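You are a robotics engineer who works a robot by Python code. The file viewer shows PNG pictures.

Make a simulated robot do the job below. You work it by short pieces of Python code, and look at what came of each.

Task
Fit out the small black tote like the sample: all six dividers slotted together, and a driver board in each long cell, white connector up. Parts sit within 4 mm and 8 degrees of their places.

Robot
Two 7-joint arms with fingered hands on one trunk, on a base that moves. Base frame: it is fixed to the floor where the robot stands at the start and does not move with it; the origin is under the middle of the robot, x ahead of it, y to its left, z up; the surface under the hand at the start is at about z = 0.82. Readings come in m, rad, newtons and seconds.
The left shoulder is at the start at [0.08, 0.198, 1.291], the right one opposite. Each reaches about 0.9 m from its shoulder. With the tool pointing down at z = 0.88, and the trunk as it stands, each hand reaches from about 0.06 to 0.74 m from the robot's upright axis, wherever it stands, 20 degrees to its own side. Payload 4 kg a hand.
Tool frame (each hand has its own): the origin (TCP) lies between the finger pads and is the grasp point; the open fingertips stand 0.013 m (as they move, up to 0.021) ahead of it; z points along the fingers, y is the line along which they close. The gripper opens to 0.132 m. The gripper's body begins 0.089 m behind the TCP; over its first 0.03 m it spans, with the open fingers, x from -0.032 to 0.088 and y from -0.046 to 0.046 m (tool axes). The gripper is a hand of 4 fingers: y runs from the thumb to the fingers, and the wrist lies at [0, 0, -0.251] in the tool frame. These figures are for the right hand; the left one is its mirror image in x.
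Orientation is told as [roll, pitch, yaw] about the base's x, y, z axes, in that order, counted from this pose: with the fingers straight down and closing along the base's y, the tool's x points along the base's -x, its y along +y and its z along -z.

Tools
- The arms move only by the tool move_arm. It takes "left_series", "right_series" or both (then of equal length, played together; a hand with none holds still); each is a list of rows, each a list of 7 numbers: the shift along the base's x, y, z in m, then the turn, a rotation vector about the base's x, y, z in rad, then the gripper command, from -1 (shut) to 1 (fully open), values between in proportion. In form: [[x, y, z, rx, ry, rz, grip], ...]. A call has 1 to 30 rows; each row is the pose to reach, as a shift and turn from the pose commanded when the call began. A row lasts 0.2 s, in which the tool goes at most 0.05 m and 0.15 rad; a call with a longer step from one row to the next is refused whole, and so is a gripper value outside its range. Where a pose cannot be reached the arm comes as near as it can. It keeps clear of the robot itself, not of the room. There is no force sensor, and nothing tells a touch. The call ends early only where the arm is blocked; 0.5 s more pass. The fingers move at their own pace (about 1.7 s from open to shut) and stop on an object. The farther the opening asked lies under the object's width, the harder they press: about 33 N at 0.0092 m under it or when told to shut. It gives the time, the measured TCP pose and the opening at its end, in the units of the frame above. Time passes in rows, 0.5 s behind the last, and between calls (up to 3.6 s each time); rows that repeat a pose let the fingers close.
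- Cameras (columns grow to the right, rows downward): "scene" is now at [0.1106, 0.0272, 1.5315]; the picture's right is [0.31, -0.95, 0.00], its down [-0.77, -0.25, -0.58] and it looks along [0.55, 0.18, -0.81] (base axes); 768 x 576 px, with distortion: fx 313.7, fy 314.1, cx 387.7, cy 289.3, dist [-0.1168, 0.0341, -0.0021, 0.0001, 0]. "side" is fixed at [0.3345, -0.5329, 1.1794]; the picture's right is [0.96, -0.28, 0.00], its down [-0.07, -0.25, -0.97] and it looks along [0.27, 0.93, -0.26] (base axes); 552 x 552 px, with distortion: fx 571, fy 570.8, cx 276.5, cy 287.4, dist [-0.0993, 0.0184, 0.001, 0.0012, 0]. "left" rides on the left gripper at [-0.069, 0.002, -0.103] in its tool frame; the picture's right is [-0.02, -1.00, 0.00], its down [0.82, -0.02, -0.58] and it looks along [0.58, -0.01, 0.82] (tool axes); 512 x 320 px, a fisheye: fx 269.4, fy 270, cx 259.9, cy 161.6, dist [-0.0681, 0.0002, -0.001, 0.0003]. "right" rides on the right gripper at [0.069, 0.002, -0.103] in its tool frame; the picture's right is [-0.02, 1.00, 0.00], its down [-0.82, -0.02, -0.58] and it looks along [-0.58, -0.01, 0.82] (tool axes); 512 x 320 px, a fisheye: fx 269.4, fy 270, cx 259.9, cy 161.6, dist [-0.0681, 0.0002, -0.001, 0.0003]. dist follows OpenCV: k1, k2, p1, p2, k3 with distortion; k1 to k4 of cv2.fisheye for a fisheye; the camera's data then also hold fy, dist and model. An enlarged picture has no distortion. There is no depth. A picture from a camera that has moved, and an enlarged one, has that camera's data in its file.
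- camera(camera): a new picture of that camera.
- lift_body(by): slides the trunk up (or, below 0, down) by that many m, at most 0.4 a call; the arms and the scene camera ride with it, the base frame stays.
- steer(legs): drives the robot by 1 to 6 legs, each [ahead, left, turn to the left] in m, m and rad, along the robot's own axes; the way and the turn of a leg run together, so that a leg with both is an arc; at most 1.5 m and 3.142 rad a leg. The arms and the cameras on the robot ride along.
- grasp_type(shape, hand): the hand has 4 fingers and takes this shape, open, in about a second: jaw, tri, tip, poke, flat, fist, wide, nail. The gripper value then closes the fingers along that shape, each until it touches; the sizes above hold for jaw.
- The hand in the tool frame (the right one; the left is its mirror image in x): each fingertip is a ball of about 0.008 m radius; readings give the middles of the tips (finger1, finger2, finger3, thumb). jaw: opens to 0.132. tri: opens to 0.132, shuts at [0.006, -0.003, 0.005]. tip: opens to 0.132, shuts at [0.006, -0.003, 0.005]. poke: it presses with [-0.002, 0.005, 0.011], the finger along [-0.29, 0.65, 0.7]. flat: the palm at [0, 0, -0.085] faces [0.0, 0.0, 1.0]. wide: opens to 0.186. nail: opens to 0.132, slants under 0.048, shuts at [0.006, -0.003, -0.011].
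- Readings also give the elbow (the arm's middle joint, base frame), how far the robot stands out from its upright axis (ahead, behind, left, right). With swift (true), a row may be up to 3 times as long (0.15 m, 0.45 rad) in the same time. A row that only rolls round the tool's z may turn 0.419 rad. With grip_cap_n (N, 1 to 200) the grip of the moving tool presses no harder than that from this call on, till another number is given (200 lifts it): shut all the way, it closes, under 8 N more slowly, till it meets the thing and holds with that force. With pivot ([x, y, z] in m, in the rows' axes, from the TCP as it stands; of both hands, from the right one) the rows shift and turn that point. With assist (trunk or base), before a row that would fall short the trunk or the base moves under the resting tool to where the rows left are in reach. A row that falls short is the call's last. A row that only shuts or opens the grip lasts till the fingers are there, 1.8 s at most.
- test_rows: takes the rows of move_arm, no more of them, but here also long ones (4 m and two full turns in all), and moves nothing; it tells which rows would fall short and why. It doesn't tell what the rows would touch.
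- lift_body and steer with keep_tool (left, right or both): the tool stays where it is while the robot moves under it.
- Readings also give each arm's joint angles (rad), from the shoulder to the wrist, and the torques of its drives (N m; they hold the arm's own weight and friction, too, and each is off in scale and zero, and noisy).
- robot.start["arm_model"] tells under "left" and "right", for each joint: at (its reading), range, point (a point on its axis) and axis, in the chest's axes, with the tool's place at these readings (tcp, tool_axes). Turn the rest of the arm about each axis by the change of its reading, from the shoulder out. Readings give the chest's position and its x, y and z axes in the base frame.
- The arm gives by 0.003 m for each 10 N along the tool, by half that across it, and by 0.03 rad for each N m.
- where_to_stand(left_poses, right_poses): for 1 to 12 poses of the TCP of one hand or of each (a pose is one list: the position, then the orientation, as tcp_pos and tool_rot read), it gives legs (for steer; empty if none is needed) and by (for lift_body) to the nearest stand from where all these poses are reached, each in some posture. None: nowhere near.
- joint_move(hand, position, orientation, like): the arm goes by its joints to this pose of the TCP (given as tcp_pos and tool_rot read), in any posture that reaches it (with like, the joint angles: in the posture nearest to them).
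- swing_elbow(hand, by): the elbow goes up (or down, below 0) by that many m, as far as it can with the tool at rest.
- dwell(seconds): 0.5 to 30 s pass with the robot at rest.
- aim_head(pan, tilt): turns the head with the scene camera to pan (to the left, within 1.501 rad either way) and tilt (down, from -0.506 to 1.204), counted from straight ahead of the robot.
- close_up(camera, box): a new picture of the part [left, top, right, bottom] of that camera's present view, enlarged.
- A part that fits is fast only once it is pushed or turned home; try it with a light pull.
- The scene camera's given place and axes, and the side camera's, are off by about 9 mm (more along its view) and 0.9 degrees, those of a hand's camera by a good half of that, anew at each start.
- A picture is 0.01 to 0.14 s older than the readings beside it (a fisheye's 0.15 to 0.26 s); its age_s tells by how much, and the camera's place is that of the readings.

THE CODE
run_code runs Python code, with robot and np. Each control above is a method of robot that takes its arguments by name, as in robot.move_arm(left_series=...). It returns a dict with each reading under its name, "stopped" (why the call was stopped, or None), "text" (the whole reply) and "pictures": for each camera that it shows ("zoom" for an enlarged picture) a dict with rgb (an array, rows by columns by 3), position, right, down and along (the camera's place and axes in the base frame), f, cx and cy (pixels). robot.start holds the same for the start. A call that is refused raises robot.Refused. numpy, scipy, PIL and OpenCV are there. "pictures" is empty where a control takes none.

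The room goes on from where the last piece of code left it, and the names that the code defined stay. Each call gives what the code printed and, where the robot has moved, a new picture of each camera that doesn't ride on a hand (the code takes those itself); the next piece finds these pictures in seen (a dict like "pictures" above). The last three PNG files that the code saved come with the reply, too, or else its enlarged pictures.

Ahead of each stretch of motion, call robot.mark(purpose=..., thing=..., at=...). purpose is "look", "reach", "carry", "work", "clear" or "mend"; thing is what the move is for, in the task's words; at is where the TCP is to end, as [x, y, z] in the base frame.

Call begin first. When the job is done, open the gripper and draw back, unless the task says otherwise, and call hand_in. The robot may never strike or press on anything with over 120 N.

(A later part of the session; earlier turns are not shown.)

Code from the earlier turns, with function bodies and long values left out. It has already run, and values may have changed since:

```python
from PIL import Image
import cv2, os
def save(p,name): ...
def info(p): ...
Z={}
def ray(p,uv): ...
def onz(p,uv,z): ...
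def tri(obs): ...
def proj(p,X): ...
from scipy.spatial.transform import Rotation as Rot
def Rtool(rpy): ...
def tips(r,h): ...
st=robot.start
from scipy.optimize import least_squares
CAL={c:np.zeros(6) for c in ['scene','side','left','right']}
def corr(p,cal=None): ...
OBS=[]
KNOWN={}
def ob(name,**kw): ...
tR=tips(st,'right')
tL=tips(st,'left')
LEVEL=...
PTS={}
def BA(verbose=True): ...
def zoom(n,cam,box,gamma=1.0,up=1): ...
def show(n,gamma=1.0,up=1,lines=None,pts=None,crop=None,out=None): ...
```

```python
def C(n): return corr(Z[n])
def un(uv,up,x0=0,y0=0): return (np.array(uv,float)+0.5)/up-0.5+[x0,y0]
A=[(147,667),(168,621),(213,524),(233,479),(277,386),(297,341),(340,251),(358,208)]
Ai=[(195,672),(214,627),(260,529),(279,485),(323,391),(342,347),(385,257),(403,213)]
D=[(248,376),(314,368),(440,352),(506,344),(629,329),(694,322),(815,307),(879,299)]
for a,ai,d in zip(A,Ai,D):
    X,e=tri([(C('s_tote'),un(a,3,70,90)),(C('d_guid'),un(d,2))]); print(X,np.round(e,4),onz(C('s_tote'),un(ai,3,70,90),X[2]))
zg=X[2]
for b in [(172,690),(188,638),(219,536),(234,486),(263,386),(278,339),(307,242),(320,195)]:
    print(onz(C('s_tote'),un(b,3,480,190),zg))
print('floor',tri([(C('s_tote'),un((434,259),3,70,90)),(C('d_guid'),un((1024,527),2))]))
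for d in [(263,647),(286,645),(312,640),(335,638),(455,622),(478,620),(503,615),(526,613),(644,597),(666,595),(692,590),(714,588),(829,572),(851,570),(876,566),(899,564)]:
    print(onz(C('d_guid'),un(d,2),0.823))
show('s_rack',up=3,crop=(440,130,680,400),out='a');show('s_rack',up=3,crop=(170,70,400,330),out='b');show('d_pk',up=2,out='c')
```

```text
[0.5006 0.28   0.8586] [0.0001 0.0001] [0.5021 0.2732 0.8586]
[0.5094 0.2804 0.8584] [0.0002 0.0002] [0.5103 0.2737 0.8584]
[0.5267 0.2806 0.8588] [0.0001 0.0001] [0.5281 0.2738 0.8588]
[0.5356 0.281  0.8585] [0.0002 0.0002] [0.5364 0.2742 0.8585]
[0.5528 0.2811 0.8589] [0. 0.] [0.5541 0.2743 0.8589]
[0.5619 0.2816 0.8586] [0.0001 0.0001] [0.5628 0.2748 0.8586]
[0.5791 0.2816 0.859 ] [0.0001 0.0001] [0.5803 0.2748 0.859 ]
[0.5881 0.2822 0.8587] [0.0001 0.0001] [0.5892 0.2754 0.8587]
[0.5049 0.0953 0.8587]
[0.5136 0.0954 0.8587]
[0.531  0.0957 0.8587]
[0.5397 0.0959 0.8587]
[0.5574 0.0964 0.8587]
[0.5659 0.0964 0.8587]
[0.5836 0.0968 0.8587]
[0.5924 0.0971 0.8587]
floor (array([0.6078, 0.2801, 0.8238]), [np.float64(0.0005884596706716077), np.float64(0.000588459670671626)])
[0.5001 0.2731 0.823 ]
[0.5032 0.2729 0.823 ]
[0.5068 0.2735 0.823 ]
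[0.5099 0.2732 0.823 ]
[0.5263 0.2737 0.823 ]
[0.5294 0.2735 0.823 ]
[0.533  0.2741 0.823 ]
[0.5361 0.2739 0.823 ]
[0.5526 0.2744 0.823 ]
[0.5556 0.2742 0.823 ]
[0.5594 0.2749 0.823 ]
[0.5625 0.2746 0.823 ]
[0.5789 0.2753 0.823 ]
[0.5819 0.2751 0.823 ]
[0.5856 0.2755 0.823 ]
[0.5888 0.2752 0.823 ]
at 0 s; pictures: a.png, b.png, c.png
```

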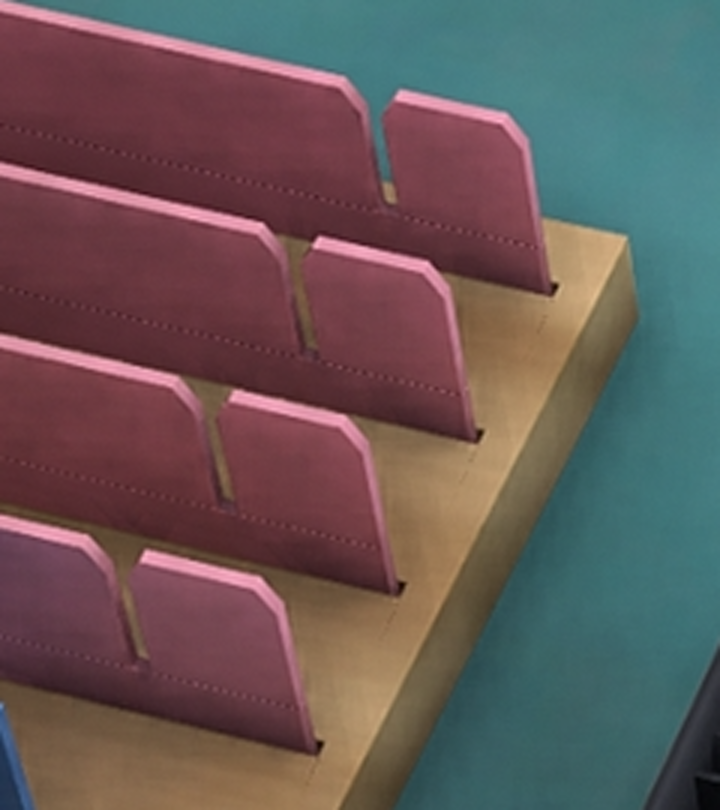

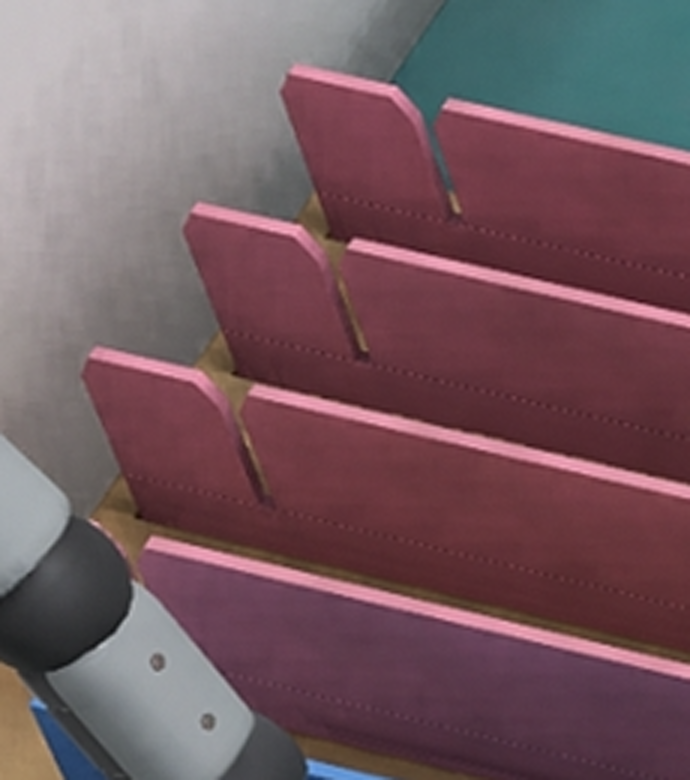

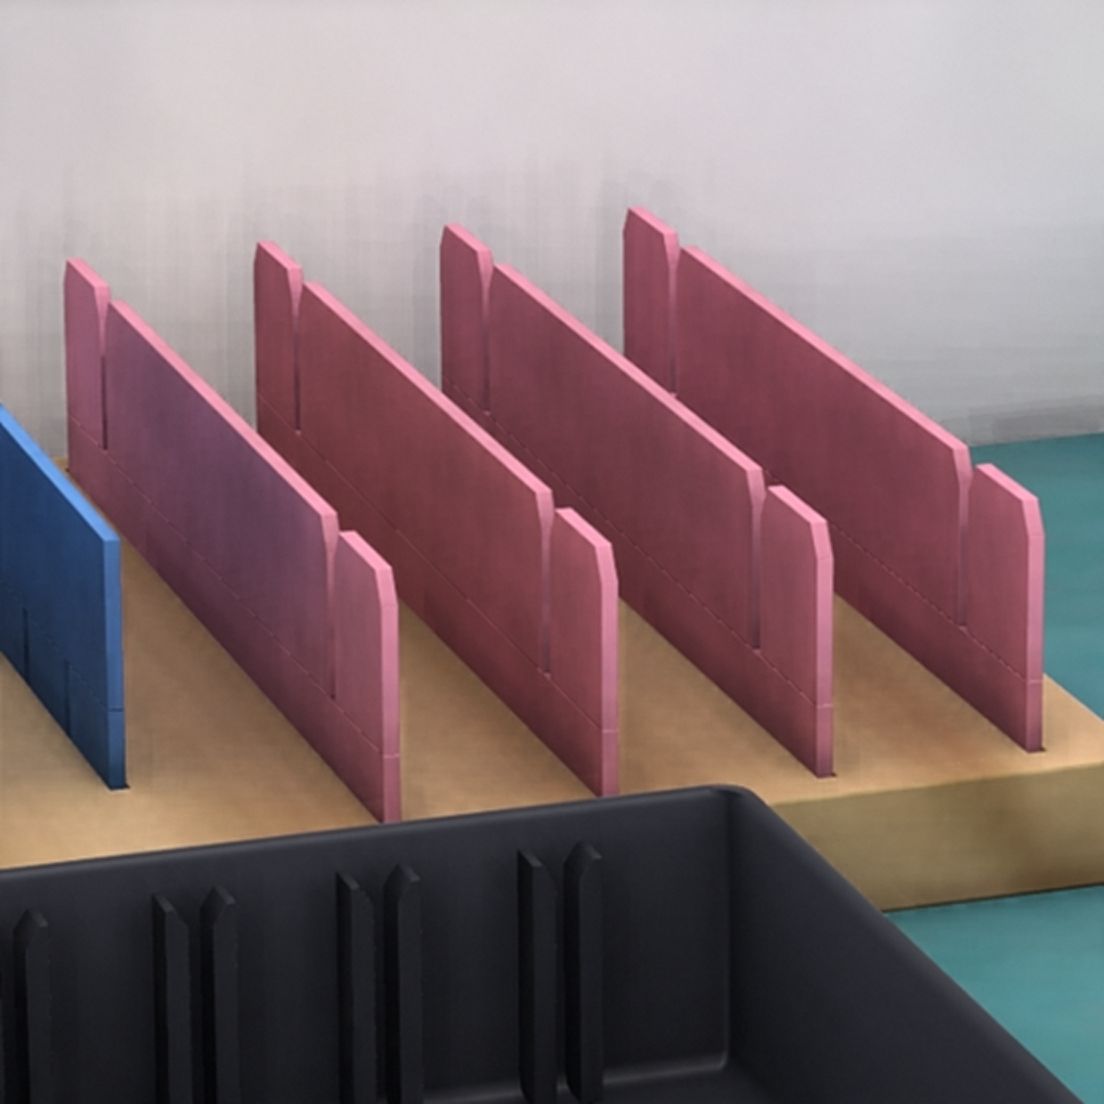

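```python
sR=[(265,583),(347,421),(430,268),(510,119)]; dR=[(384,569),(604,546),(819,520),(1031,497)]
sL=[None,(93,353),(197,208),(295,70)]; dL=[(73,260),(263,242),(450,225),(636,208)]
PK=[]
for i in range(4):
    R_,e=tri([(C('s_rack'),un(sR[i],3,440,130)),(C('d_pk'),un(dR[i],2))])
    if sL[i]: L_,e2=tri([(C('s_rack'),un(sL[i],3,170,70)),(C('d_pk'),un(dL[i],2))])
    else: L_=onz(C('d_pk'),un(dL[i],2),R_[2])
    print(R_,L_,np.round(e,4),'c',(R_+L_)/2,'len',np.linalg.norm(R_-L_),'yaw',np.degrees(np.arctan2(R_[0]-L_[0],L_[1]-R_[1])))
# outline of p4 in its plane
def onplane(p,uv,P,n):
    o,d=ray(p,uv);return o+d*np.dot(np.array(P)-o,n)/np.dot(d,n)
a=np.radians(1.25);n=np.array([np.cos(a),np.sin(a),0]);Pf=(R_+L_)/2-0.00125*n
for nm,uv in [('Rcham top',(505,125)),('Rcham bot',(520,152)),('Rline',(537,247)),('Rbot',(547,293)),('slot R top',(396,103)),('slot L top',(340,89)),('slot bot L',(384,210)),('slot bot R',(398,213))]:
    print(nm,onplane(C('s_rack'),un(uv,3,440,130),Pf,n))
for nm,uv in [('Lcham top',(290,77)),('Lcham bot',(281,91)),('Lbot',(330,236)),('slot L top',(392,98)),('slot R top',(444,111)),('slot bot L',(449,218)),('slot bot R',(463,220))]:
    print(nm,onplane(C('s_rack'),un(uv,3,170,70),Pf,n))
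def rowto(r,h,pos,R,g):
    return list(np.array(pos)-r[h+'_tcp_pos'])+list(Rot.from_matrix(R@Rtool(r[h+'_tool_rot']).T).as_rotvec())+[g]
Ry=lambda deg:Rtool([0,0,np.radians(deg)])
rows=[rowto(st,'left',p,Ry(y),0) for p,y in [([0.577,0.444,0.92],-89),([0.577,0.444,0.875],-89),([0.68,0.447,0.875],-89),([0.68,0.447,0.95],-89),([0.585,0.186,0.95],-89),([0.585,0.186,0.87],-89),([0.507,0.186,0.87],-89),([0.507,0.186,0.95],-89),([0.545,0.25,0.95],0),([0.545,0.25,0.87],0),([0.545,0.12,0.87],0)]]
print(robot.test_rows(left_series=rows)['text'])
rows=[rowto(st,'right',p,Ry(y),0) for p,y in [([0.525,-0.1,1.0],91),([0.525,-0.05,0.9],91),([0.695,-0.05,0.9],91),([0.695,-0.05,1.0],91),([0.6,0.2,1.0],91),([0.6,0.22,0.9],91),([0.49,0.22,0.9],91)]]
print(robot.test_rows(right_series=rows)['text'])
```

```text
[0.5788 0.3504 0.8788] [0.5739 0.5331 0.8788] [0.0003 0.0003] c [0.5763 0.4418 0.8788] len 0.182719599672386 yaw 1.5462370466436233
[0.6132 0.352  0.8785] [0.6089 0.5369 0.8782] [0.0002 0.0002] c [0.6111 0.4445 0.8784] len 0.18496271141349385 yaw 1.3468083868496714
[0.6471 0.3524 0.8791] [0.6431 0.5372 0.8785] [0. 0.] c [0.6451 0.4448 0.8788] len 0.18488091371260734 yaw 1.2383353476933072
[0.6814 0.353  0.8793] [0.6776 0.538  0.8785] [0. 0.] c [0.6795 0.4455 0.8789] len 0.1850510614216725 yaw 1.1820550315378826
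Rcham top [0.6802 0.3534 0.8789]
Rcham bot [0.6803 0.3515 0.8733]
Rline [0.6803 0.3512 0.851 ]
Rbot [0.6803 0.3507 0.84  ]
slot R top [0.6798 0.3726 0.8783]
slot L top [0.6796 0.3824 0.8786]
slot bot L [0.6797 0.3785 0.8515]
slot bot R [0.6797 0.376  0.8515]
Lcham top [0.6762 0.5382 0.8782]
Lcham bot [0.6761 0.5411 0.8742]
Lbot [0.6761 0.5418 0.8401]
slot L top [0.6766 0.5192 0.8786]
slot R top [0.6768 0.5097 0.8783]
slot bot L [0.6767 0.5158 0.8518]
slot bot R [0.6767 0.5131 0.8522]
left hand would fall short: row 3, 4, 11 (row 3: the arm is stretched; short by 0.022 m and 0.0 rad; another posture of the arm reaches the last pose; with assist the robot looks for a place from which the rows are in reach)
left fingertips at the last pose, as now bent (base frame): [[0.561, 0.192, 0.866], [0.525, 0.192, 0.866], [0.525, 0.044, 0.866], [0.561, 0.044, 0.866]]
right hand would fall short: row 5, 6, 7 (row 5: the arm is stretched; short by 0.018 m and 0.0 rad; another posture of the arm reaches the last pose; with assist the robot looks for a place from which the rows are in reach)
right fingertips at the last pose, as now bent (base frame): [[0.414, 0.2, 0.895], [0.413, 0.236, 0.895], [0.561, 0.239, 0.895], [0.562, 0.203, 0.895]]
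at 0 s; pictures: scene, side
```

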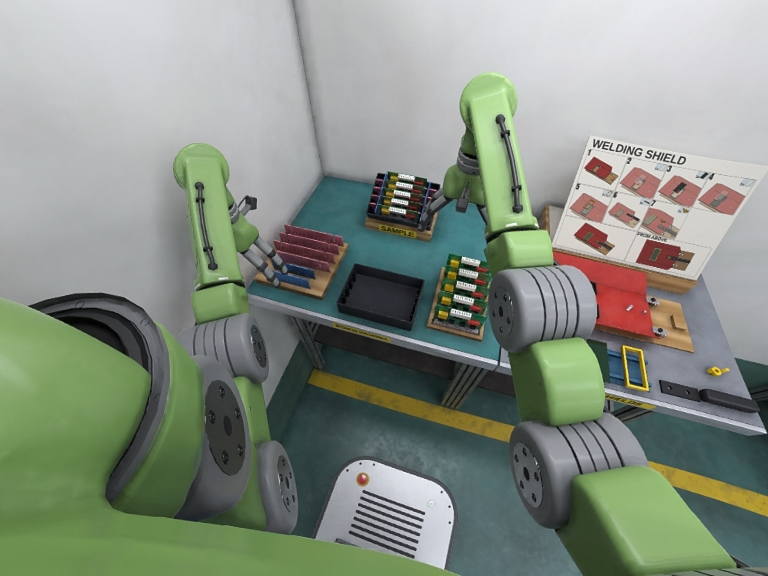

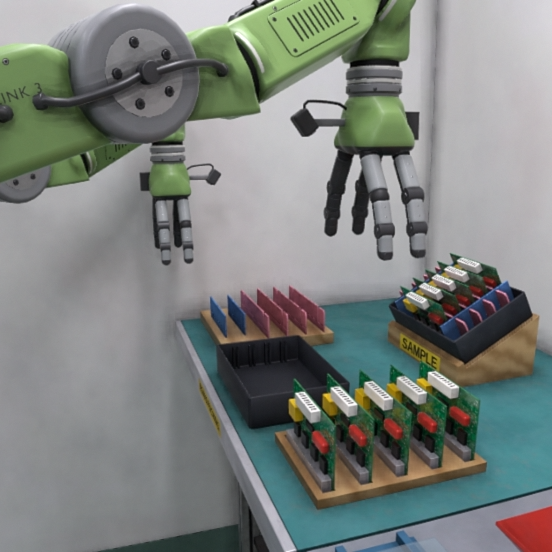

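```python
S0=dict(robot.start['pictures']['scene']);S0['cam']='scene';Z['S0']=S0
Z['left0']['cam']='left'
for uv in [(324,177),(247,291),(245,297),(497,360),(560,208)]: print(uv,onz(C('S0'),uv,0.82))
for uv in [(233,60),(238,220),(310,150),(340,72),(385,75)]: print('floor',uv,onz(C('left0'),uv,0.0))
for uv in [(166,5),(166,50),(300,47)]: print('bench',uv,onz(C('left0'),uv,0.82))
print(onz(C('S0'),(365,459),0.2),onz(C('S0'),(450,405),0.0),onz(C('S0'),(320,368),0.0))
P=lambda x,y,z,yaw:[x,y,z,0,0,np.radians(yaw)]
print(robot.where_to_stand(left_poses=[P(.68,.446,.87,-89),P(.68,.446,.95,-89),P(.507,.185,.87,-89),P(.547,.117,.87,-179)],right_poses=[P(.695,-.05,.9,91),P(.695,-.05,1.0,91),P(.6,.22,.9,91),P(.6,.22,1.0,91),P(.49,.15,.9,91)])['text'])
```

```text
(324, 177) [1.0059 0.5701 0.82  ]
(247, 291) [0.4566 0.5559 0.82  ]
(245, 297) [0.4371 0.5501 0.82  ]
(497, 360) [ 0.468  -0.1383  0.82  ]
(560, 208) [ 1.1166 -0.2976  0.82  ]
floor (233, 60) [0.2409 0.5656 0.    ]
floor (238, 220) [-0.6985  0.5632  0.    ]
floor (310, 150) [-0.1915  0.2     0.    ]
floor (340, 72) [0.212  0.1103 0.    ]
floor (385, 75) [ 0.2267 -0.1118  0.    ]
bench (166, 5) [0.5036 0.5548 0.82  ]
bench (166, 50) [0.4532 0.5571 0.82  ]
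bench (300, 47) [0.4549 0.4185 0.82  ]
[0.2133 0.1484 0.2   ] [ 0.5809 -0.1426  0.    ] [0.5598 0.5319 0.    ]
legs: [[0.15, 0.075, 0.0]]
by: 0.0
at 0 s; pictures: scene, side
```

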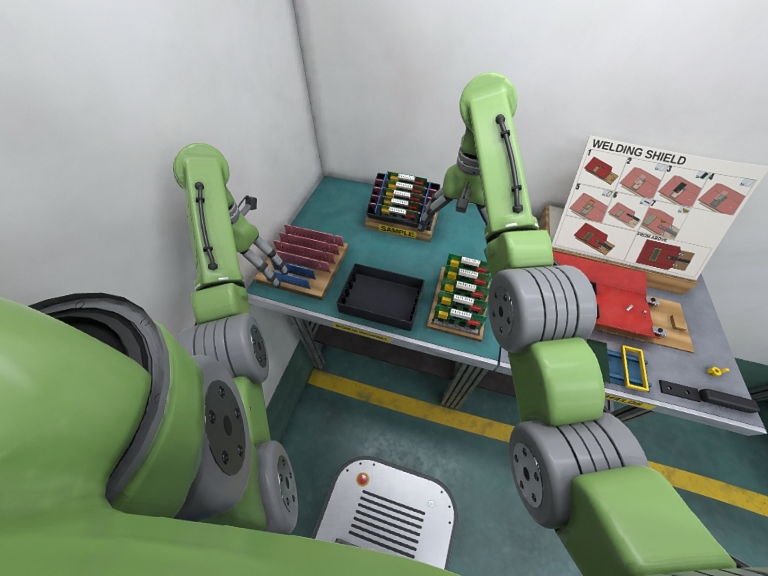

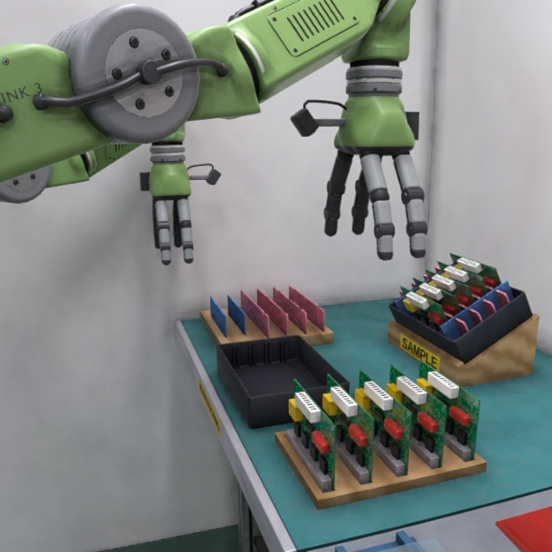

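```python
AM=robot.start['arm_model']
def fk(h,q):
    m=AM[h];T=np.eye(4);pts=[]
    for i in range(7):
        pts.append((T@np.append(m['point'][i],1))[:3])
        R=Rot.from_rotvec(np.array(m['axis'][i])/np.linalg.norm(m['axis'][i])*(q[i]-m['at'][i])).as_matrix();p=np.array(m['point'][i])
        A=np.eye(4);A[:3,:3]=R;A[:3,3]=p-R@p;T=T@A
    return (T@np.append(m['tcp'],1))[:3],T[:3,:3]@np.array(m['tool_axes']).T,np.array(pts)
def ik(h,pos,R,chest,q0):
    rg=np.array(AM[h]['range']);q0=np.clip(q0,rg[:,0]+1e-3,rg[:,1]-1e-3)
    def f(q):
        p,Rq,_=fk(h,q);return np.r_[(p+chest-pos)*10,Rot.from_matrix(Rq@R.T).as_rotvec(),0.002*(q-q0)]
    s=least_squares(f,q0,bounds=(rg[:,0],rg[:,1]));return s.x,np.linalg.norm(s.fun[:6]),fk(h,s.x)[2][3]+chest
for bx in [0.10,0.14]:
    ch=np.array([bx,0.0024,1.29]);print(bx)
    q=np.array(st['left_joint angles'])
    for p,y in [([.577,.444,.87],-89),([.68,.446,.87],-89),([.68,.446,.95],-89),([.585,.185,.95],-89),([.507,.185,.95],-89),([.507,.185,.87],-89),([.547,.117,.87],-179),([.545,.254,.87],-179)]:
        q,e,el=ik('left',np.array(p),Ry(y),ch,q);print(p,q.round(2),round(e,4),el)
    q=np.array(st['right_joint angles'])
    for p,y in [([.525,-.05,1.02],91),([.525,-.05,.9],91),([.695,-.05,.9],91),([.695,-.05,1.0],91),([.6,.22,1.0],91),([.6,.22,.9],91),([.49,.15,.9],91)]:
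        q,e,el=ik('right',np.array(p),Ry(y),ch,q);print(p,q.round(2),round(e,4),el)
```

```text
0.1
[0.577, 0.444, 0.87] [ 0.55  0.02  1.02  0.82  0.89 -2.37  0.35] 0.0 [0.319  0.2855 1.0689]
[0.68, 0.446, 0.87] [ 0.46  0.53  0.62  0.56  0.73 -2.13  0.29] 0.0 [0.4045 0.3103 1.1118]
[0.68, 0.446, 0.95] [ 0.46  0.54  0.84  0.47  0.88 -2.35  0.44] 0.0 [0.4081 0.3121 1.1509]
[0.585, 0.185, 0.95] [-0.03 -0.36  1.65  0.66  1.02 -2.55  1.07] 0.0 [0.2885 0.1947 1.1215]
[0.507, 0.185, 0.95] [-0.04 -0.74  1.66  1.12  1.25 -2.81  1.31] 0.0 [0.2196 0.1967 1.0935]
[0.507, 0.185, 0.87] [-0.04 -0.63  1.29  1.27  1.   -2.52  1.06] 0.0 [0.2097 0.1971 1.0449]
[0.547, 0.117, 0.87] [-0.22 -0.26  0.92  1.36  1.2  -2.75 -0.14] 0.0 [0.2643 0.1793 1.0185]
[0.545, 0.254, 0.87] [ 0.15 -0.25  0.86  1.44  1.27 -2.84 -0.43] 0.0 [0.2613 0.2112 1.0114]
[0.525, -0.05, 1.02] [-0.4  -0.57  1.66  1.14  1.3  -2.86 -1.46] 0.1834 [ 0.2457 -0.1677  1.1028]
[0.525, -0.05, 0.9] [-0.4  -0.4   1.27  1.14  1.14 -2.69 -1.62] 0.0 [ 0.2563 -0.1632  1.0549]
[0.695, -0.05, 0.9] [-0.28  0.43  0.69  0.75  0.89 -2.38 -1.99] 0.0 [ 0.4042 -0.1323  1.0967]
[0.695, -0.05, 1.0] [-0.28  0.46  1.02  0.5   1.09 -2.63 -1.8 ] 0.0 [ 0.4125 -0.13    1.1613]
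[0.6, 0.22, 1.0] [-0.78  0.81  0.68  0.37  0.89 -2.37 -1.49] 0.0 [0.3846 0.0078 1.1975]
[0.6, 0.22, 0.9] [-0.78  0.76  0.48  0.45  0.71 -2.09 -1.67] 0.0 [0.3812 0.0045 1.1491]
[0.49, 0.15, 0.9] [-0.84 -0.    1.15  0.76  0.95 -2.45 -1.38] 0.0 [ 0.289  -0.0727  1.0856]
0.14
[0.577, 0.444, 0.87] [ 0.6  -0.13  1.07  0.96  0.95 -2.45  0.37] 0.0 [0.3292 0.2749 1.0549]
[0.68, 0.446, 0.87] [ 0.49  0.33  0.76  0.71  0.82 -2.26  0.34] 0.0 [0.4108 0.302  1.0866]
[0.68, 0.446, 0.95] [ 0.49  0.33  1.01  0.58  0.98 -2.49  0.5 ] 0.0 [0.4166 0.3051 1.1296]
[0.585, 0.185, 0.95] [-0.04 -0.56  1.66  0.91  1.14 -2.69  1.2 ] 0.0 [0.2937 0.1956 1.1042]
[0.507, 0.185, 0.95] [-0.05 -0.93  1.66  1.33  1.3  -2.86  1.36] 0.0023 [0.2208 0.1982 1.0889]
[0.507, 0.185, 0.87] [-0.05 -0.76  1.25  1.47  1.05 -2.58  1.11] 0.0 [0.2116 0.1987 1.0379]
[0.547, 0.117, 0.87] [-0.24 -0.39  0.93  1.52  1.3  -2.86 -0.01] 0.0 [0.2692 0.1857 1.0095]
[0.545, 0.254, 0.87] [ 0.17 -0.42  0.94  1.54  1.3  -2.86 -0.42] 0.0 [0.2628 0.2062 1.0095]
[0.525, -0.05, 1.02] [-0.44 -0.78  1.66  1.39  1.3  -2.86 -1.42] 0.2176 [ 0.2475 -0.1822  1.0912]
[0.525, -0.05, 0.9] [-0.44 -0.56  1.31  1.28  1.18 -2.74 -1.53] 0.0 [ 0.2634 -0.1746  1.0496]
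[0.695, -0.05, 0.9] [-0.3   0.23  0.81  0.89  1.   -2.52 -1.86] 0.0 [ 0.4107 -0.1372  1.0747]
[0.695, -0.05, 1.0] [-0.3   0.24  1.23  0.55  1.2  -2.76 -1.66] 0.0 [ 0.4185 -0.1348  1.1479]
[0.6, 0.22, 1.0] [-0.83  0.62  0.88  0.42  0.98 -2.49 -1.35] 0.0 [0.398  0.0002 1.1791]
[0.6, 0.22, 0.9] [-0.83  0.56  0.67  0.53  0.78 -2.21 -1.55] 0.0 [ 0.3928 -0.0054  1.1269]
[0.49, 0.15, 0.9] [-0.9  -0.14  1.24  0.82  0.98 -2.49 -1.28] 0.0 [ 0.3052 -0.0847  1.0802]
at 0 s; pictures: none, as the robot has not moved
```

```python
robot.mark(purpose='reach',thing='pink divider',at=[0.5765,0.4437,0.870])
r=robot.steer(legs=[[0.10,0,0]],keep_tool='right');print(r['text']);LAST=r
```

```text
t: 3.0
left_tcp_pos: [0.5319, 0.4583, 0.9855]
left_tool_rot: [0.0, 0.002, 0.001]
left_opening: 0.1318
left_shape: jaw
left_fingertips: [[-0.0174, 0.0743, 0.0049], [0.0174, 0.0734, 0.0055], [0.018, -0.0737, 0.0058], [-0.0182, -0.0735, 0.0046]]
left_joint angles: [0.634, -0.171, 1.667, 0.494, 1.093, -2.634, 2.028]
left_joint torques: [0.21, 10.17, 13.59, 5.69, 0.11, -0.08, 0.03]
left_elbow: [0.2906, 0.2815, 1.147]
right_tcp_pos: [0.6108, 0.0363, 1.0692]
right_tool_rot: [-0.002, 0.001, 0.001]
right_opening: 0.1318
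right_shape: jaw
right_fingertips: [[0.0179, 0.074, 0.0053], [-0.0188, 0.0735, 0.0052], [-0.0179, -0.0743, 0.0054], [0.0195, -0.0737, 0.0044]]
right_joint angles: [-0.497, 0.304, 1.552, 0.195, 1.26, -2.826, 0.187]
right_joint torques: [0.52, 11.97, 13.98, 4.94, -0.31, 0.03, -0.24]
right_elbow: [0.3586, -0.1014, 1.2124]
trunk travel left (down, up): [-0.7, 0.14]
robot x, y, heading: [0.0937, -0.0, -0.0]
stands out: [0.565, 0.275, 0.54, 0.288]
chest position: [0.1018, 0.0023, 1.2902]
chest axes: [[1.0, 0.0018, -0.0025], [-0.0018, 1.0, -0.0013], [0.0025, 0.0013, 1.0]]
head pan, tilt: [0.318, 0.944]
at 3 s; pictures: scene, side
```

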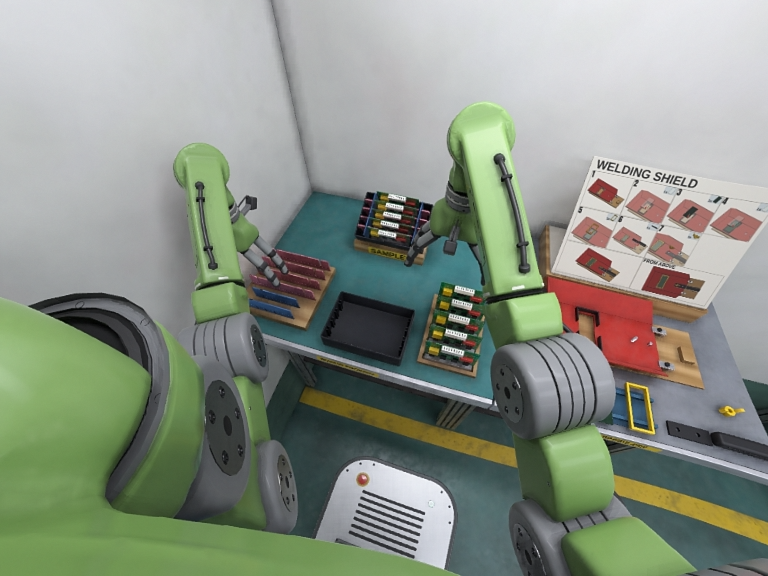

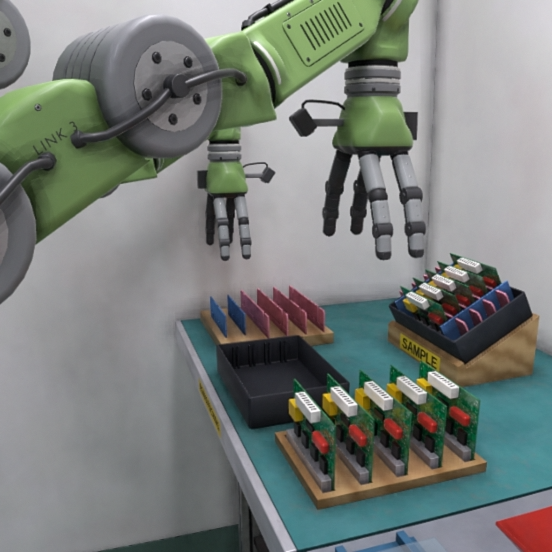

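```python
zoom('s_tote1','scene',[312,280,432,372]);zoom('s_rack1','scene',[230,240,350,335]);zoom('s_boards1','scene',[395,275,525,385])
from scipy.spatial.transform import Slerp
CMD={h:dict(p=np.array(LAST[h+'_tcp_pos']),R=Rtool(LAST[h+'_tool_rot']),g=1.0) for h in ['left','right']}
G=lambda w:float(np.clip(-1+2*w/0.132,-1,1))
def seg(a,b,n,ease=True):
    # a,b: (p,R,g)
    out=[];rv=Rot.from_matrix(b[1]@a[1].T).as_rotvec()
    for i in range(1,n+1):
        t=i/n;s=(0.5*t+0.5*(3*t*t-2*t**3)) if ease else t
        out.append((a[0]+(np.array(b[0])-a[0])*s,Rot.from_rotvec(rv*s).as_matrix()@a[1],b[2]))
    return out
def cur(h): return (CMD[h]['p'].copy(),CMD[h]['R'].copy(),CMD[h]['g'])
def torows(h,poses):
    return [[float(v) for v in list(np.array(p)-CMD[h]['p'])+list(Rot.from_matrix(R@CMD[h]['R'].T).as_rotvec())+[g]] for p,R,g in poses]
LOG=[]
def play(left=None,right=None,test=False,**kw):
    global LAST
    P={h:list(v) for h,v in (('left',left),('right',right)) if v}
    n=max(len(v) for v in P.values())
    for h in P: P[h]+= [P[h][-1]]*(n-len(P[h]))
    a={h+'_series':torows(h,P[h]) for h in P}
    if test: print(robot.test_rows(**a)['text']);return
    r=robot.move_arm(**a,**kw);LAST=r
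    for h in P:
        CMD[h]=dict(p=np.array(P[h][-1][0],float),R=P[h][-1][1],g=P[h][-1][2])
        e=np.array(r[h+'_tcp_pos'])-CMD[h]['p'];er=Rot.from_matrix(Rtool(r[h+'_tool_rot'])@CMD[h]['R'].T).as_rotvec()
        print(h,'tcp',r[h+'_tcp_pos'],'rot',r[h+'_tool_rot'],'err mm',(e*1000).round(1),'mrad',(er*1000).round(1),'open',r[h+'_opening'],'\n  tips',r[h+'_fingertips'],'\n  q',r[h+'_joint angles'],'tq',r[h+'_joint torques'])
    print('t',r['t'],'stopped',r['stopped'],'chest',r['chest position'],'pics',list(r['pictures']))
    if r['stopped'] or 'short' in r['text']: print(r['text'])
    LOG.append((r,{h:cur(h) for h in CMD}))
    return r
L=seg(cur('left'),(np.array([0.5765,0.4437,0.905]),Ry(-88.7),G(0.018)),14)
R_=seg(cur('right'),(np.array([0.585,-0.06,0.995]),Ry(91.4),1.0),14)
play(L,R_,test=True)
```

```text
every row is in reach
left fingertips at the last pose, as now bent (base frame): [[0.648, 0.426, 0.902], [0.648, 0.462, 0.902], [0.5, 0.458, 0.902], [0.501, 0.422, 0.902]]
right fingertips at the last pose, as now bent (base frame): [[0.51, -0.08, 0.991], [0.509, -0.044, 0.991], [0.657, -0.04, 0.99], [0.658, -0.076, 0.99]]
at 3 s; pictures: scene, side, s_tote1.png, s_rack1.png, s_boards1.png
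```

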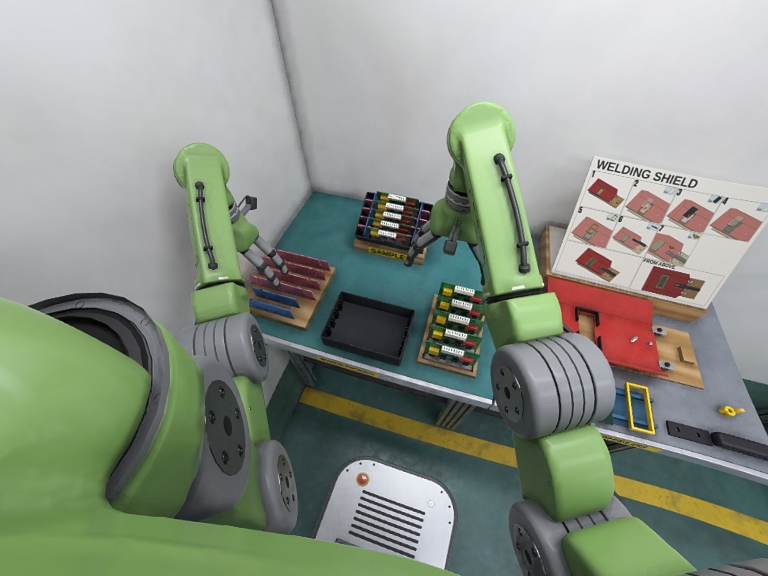

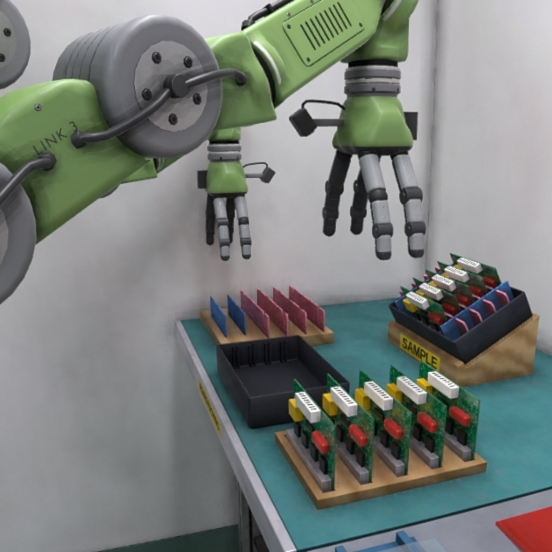

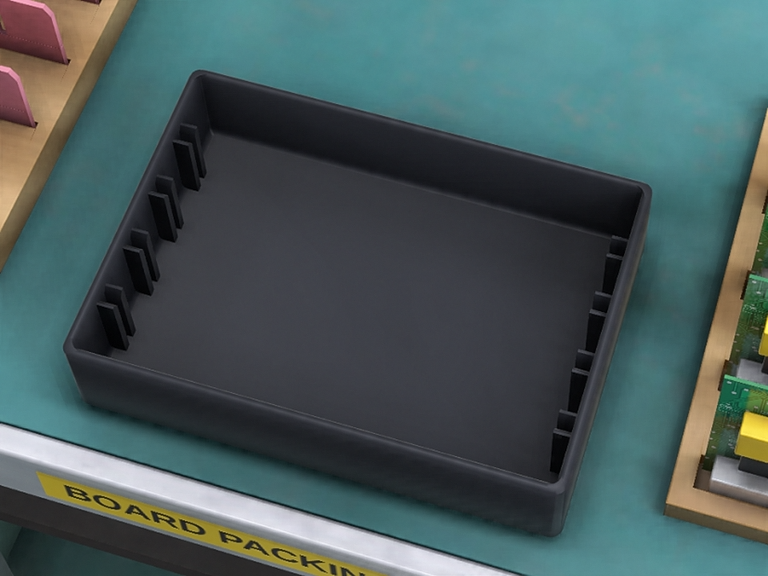

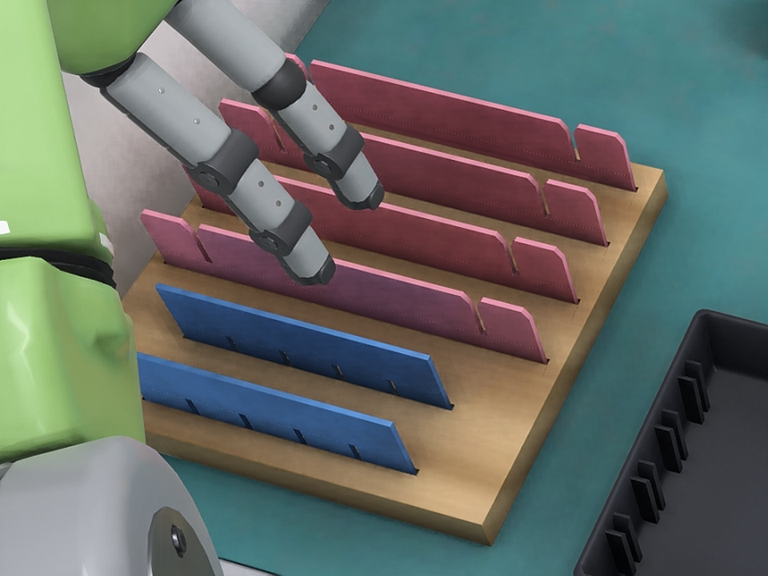

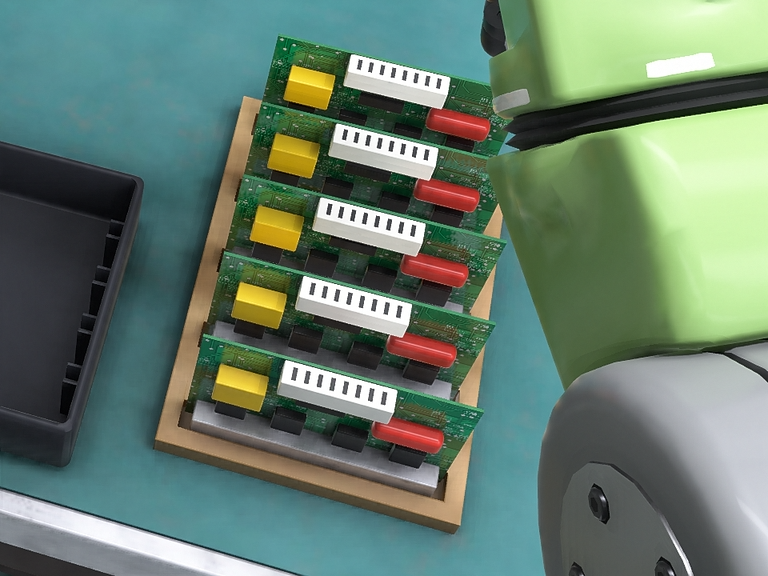

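```python
robot.mark(purpose='reach',thing='pink divider',at=[0.5765,0.4437,0.870])
r=play(L,R_)
def cam(n,c,up=2,gamma=1.0):
    p=robot.camera(camera=c)['pictures'][c];p['cam']=c;Z[n]=p;show(n,up=up,gamma=gamma);return p
ST1=r
cam('l1','left');cam('r1','right');zoom('d_g1','side',[200,230,330,360],up=2)
```

```text
left tcp [0.5737, 0.441, 0.9075] rot [0.002, -0.005, -1.545] err mm [-2.8 -2.7  2.5] mrad [-5.  -2.1  3.1] open 0.018 
  tips [[-0.0175, 0.0161, 0.0056], [0.0182, 0.0174, 0.0059], [0.0177, -0.0169, 0.005], [-0.0182, -0.0167, 0.005]] 
  q [0.553, -0.007, 1.121, 0.831, 1.014, -2.529, 0.478] tq [0.13, 12.26, 12.95, 5.92, 0.11, -0.01, 0.03]
right tcp [0.5829, -0.059, 0.9953] rot [-0.001, 0.001, 1.596] err mm [-2.1  1.   0.3] mrad [-1.  -1.   0.8] open 0.1318 
  tips [[0.0179, 0.074, 0.0053], [-0.0188, 0.0735, 0.0052], [-0.0179, -0.0743, 0.0054], [0.0195, -0.0737, 0.0044]] 
  q [-0.326, -0.199, 1.602, 0.663, 1.314, -2.882, -1.525] tq [-0.01, 8.62, 13.89, 4.95, -0.35, 0.05, -0.22]
t 7.0 stopped None chest [0.1007, 0.001, 1.2925] pics []
at 7 s; pictures: scene, side, l1.png, r1.png, d_g1.png
```

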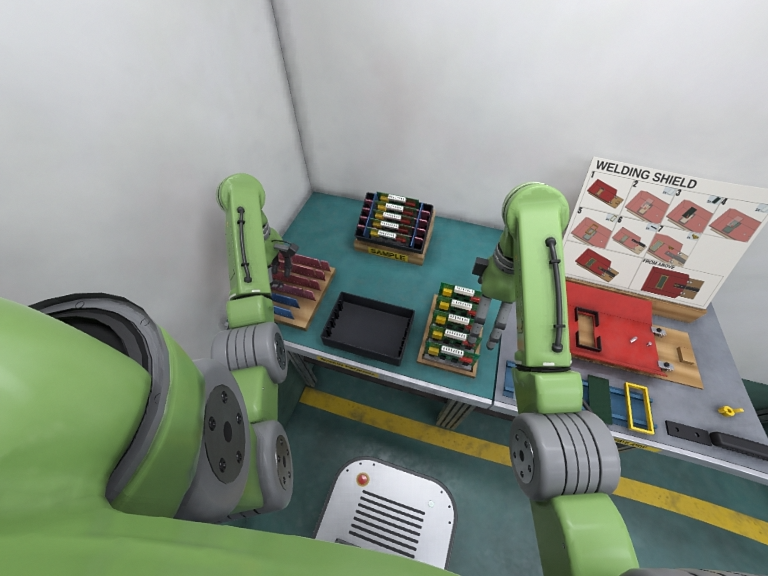

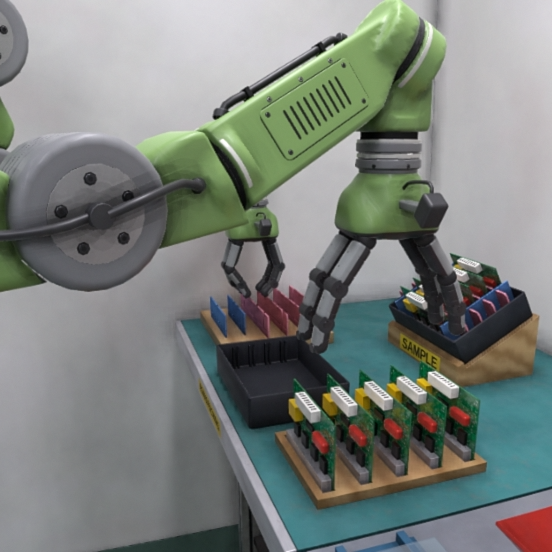

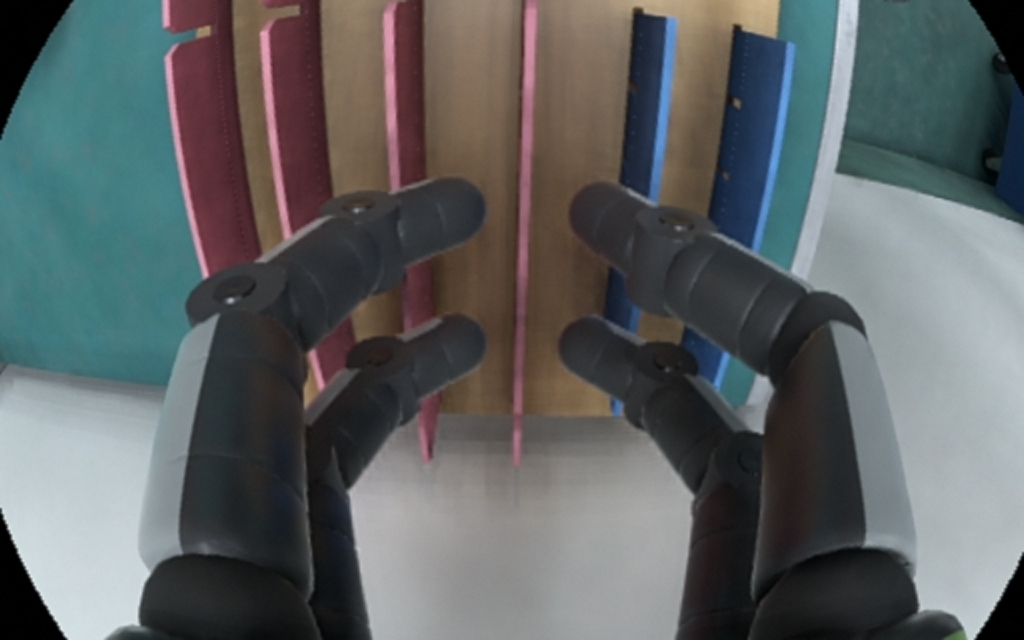

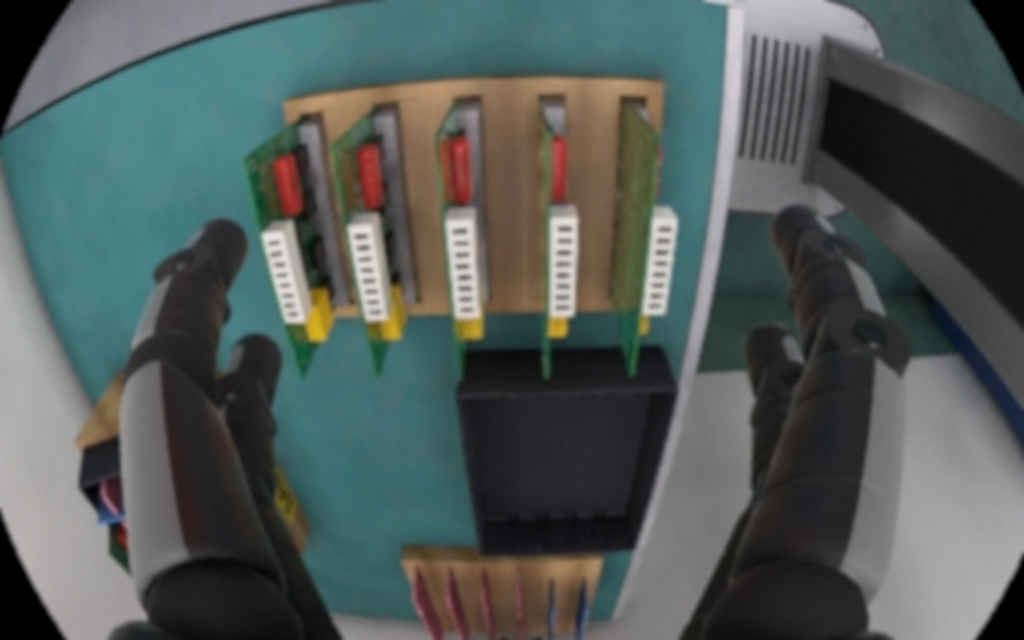

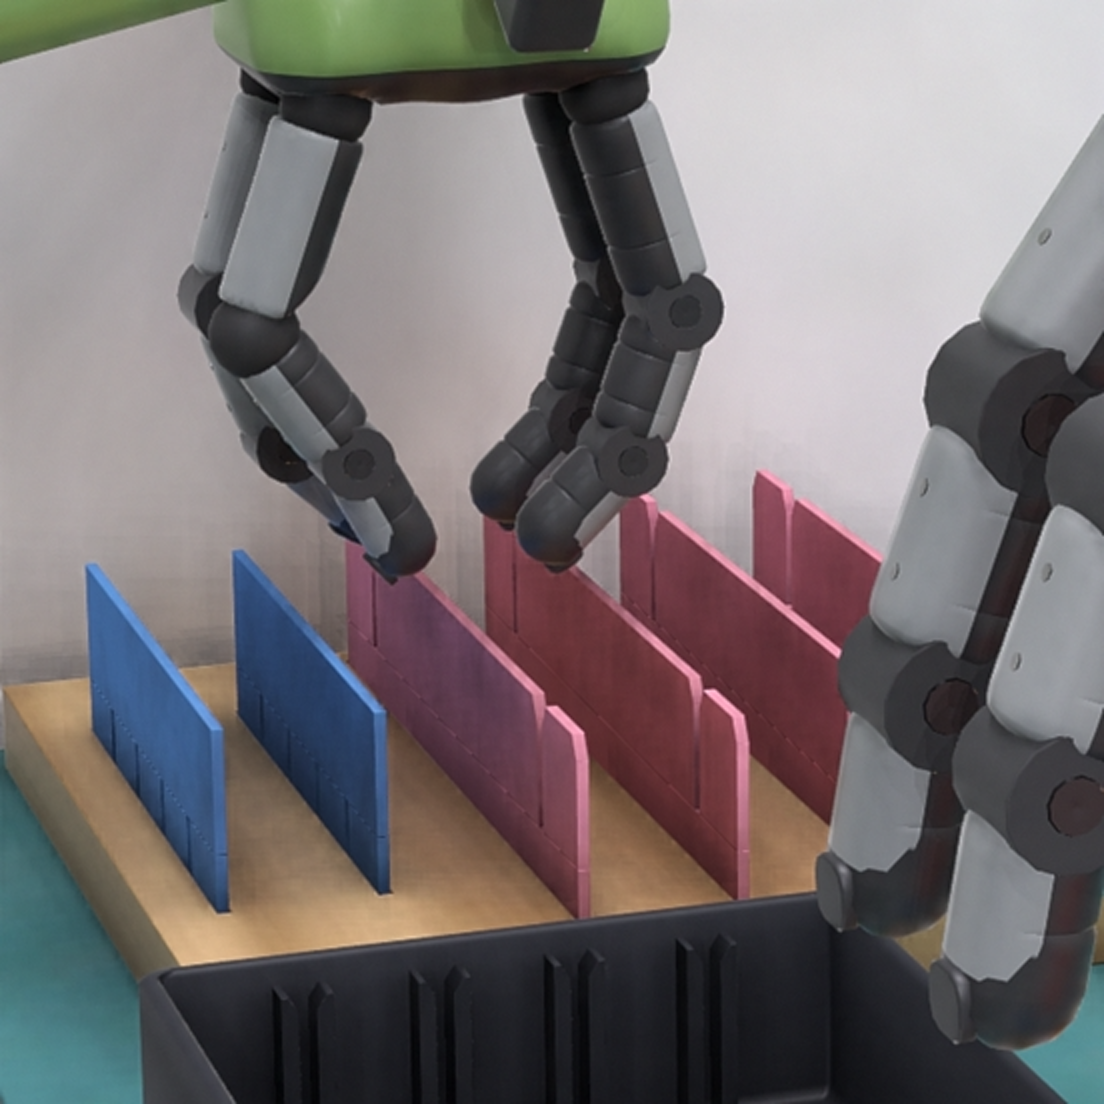

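```python
def tipcirc(n,r,h,up=2,gamma=0.7,out=None):
    p=C(n);L=[]
    for X in tips(r,h):
        d=X-p['position'];d/=np.linalg.norm(d);a=np.cross(d,p['down']);a/=np.linalg.norm(a);b=np.cross(d,a)
        L.append([X+0.008*(np.cos(t)*a+np.sin(t)*b) for t in np.linspace(0,6.2832,30)])
    return L
zoom('l1z','left',[170,10,350,250],up=2)
show('l1z',up=2,gamma=0.7,lines=tipcirc('l1z',ST1,'left')+[[[0.5788,0.3504,0.8788],[0.5745,0.5355,0.8788]],[[0.6132,0.352,0.8785],[0.6089,0.5369,0.8782]]])
show('d_g1',up=2,lines=tipcirc('d_g1',ST1,'left')+tipcirc('d_g1',ST1,'right'))
zoom('s_g1','scene',[240,235,340,325],up=1);show('s_g1',lines=tipcirc('s_g1',ST1,'left'),pts=[PTS[k] for k in ['p4Rb','p3Rb','p2Rb','p1Rb','rkBR','b2R','b1R']])
print(info(Z['l1z']),info(Z['s_g1']),info(Z['s_rack1']))
```

```text
{'position': [0.5786, 0.3723, 1.01], 'right': [-0.9987, -0.0498, -0.0005], 'down': [-0.0411, 0.8182, 0.5735], 'along': [-0.0281, 0.5728, -0.8192], 'f': 488.9, 'cx': 255.6, 'cy': 335.7, 'age_s': 0.153, 'cam': 'left'} {'position': [0.2081, 0.0267, 1.5332], 'right': [0.3138, -0.9495, 0.0002], 'down': [-0.7706, -0.2548, -0.5841], 'along': [0.5547, 0.1831, -0.8117], 'f': 1954.6, 'cx': 1006.3, 'cy': 346.4, 'age_s': 0.036, 'cam': 'scene'} {'position': [0.2089, 0.0273, 1.5315], 'right': [0.3138, -0.9495, 0.0005], 'down': [-0.7709, -0.2551, -0.5836], 'along': [0.5542, 0.1827, -0.812], 'f': 1843.0, 'cx': 973.4, 'cy': 297.4, 'age_s': 0.021, 'cam': 'scene'}
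at 7 s; pictures: l1z.png, d_g1.png, s_g1.png
```

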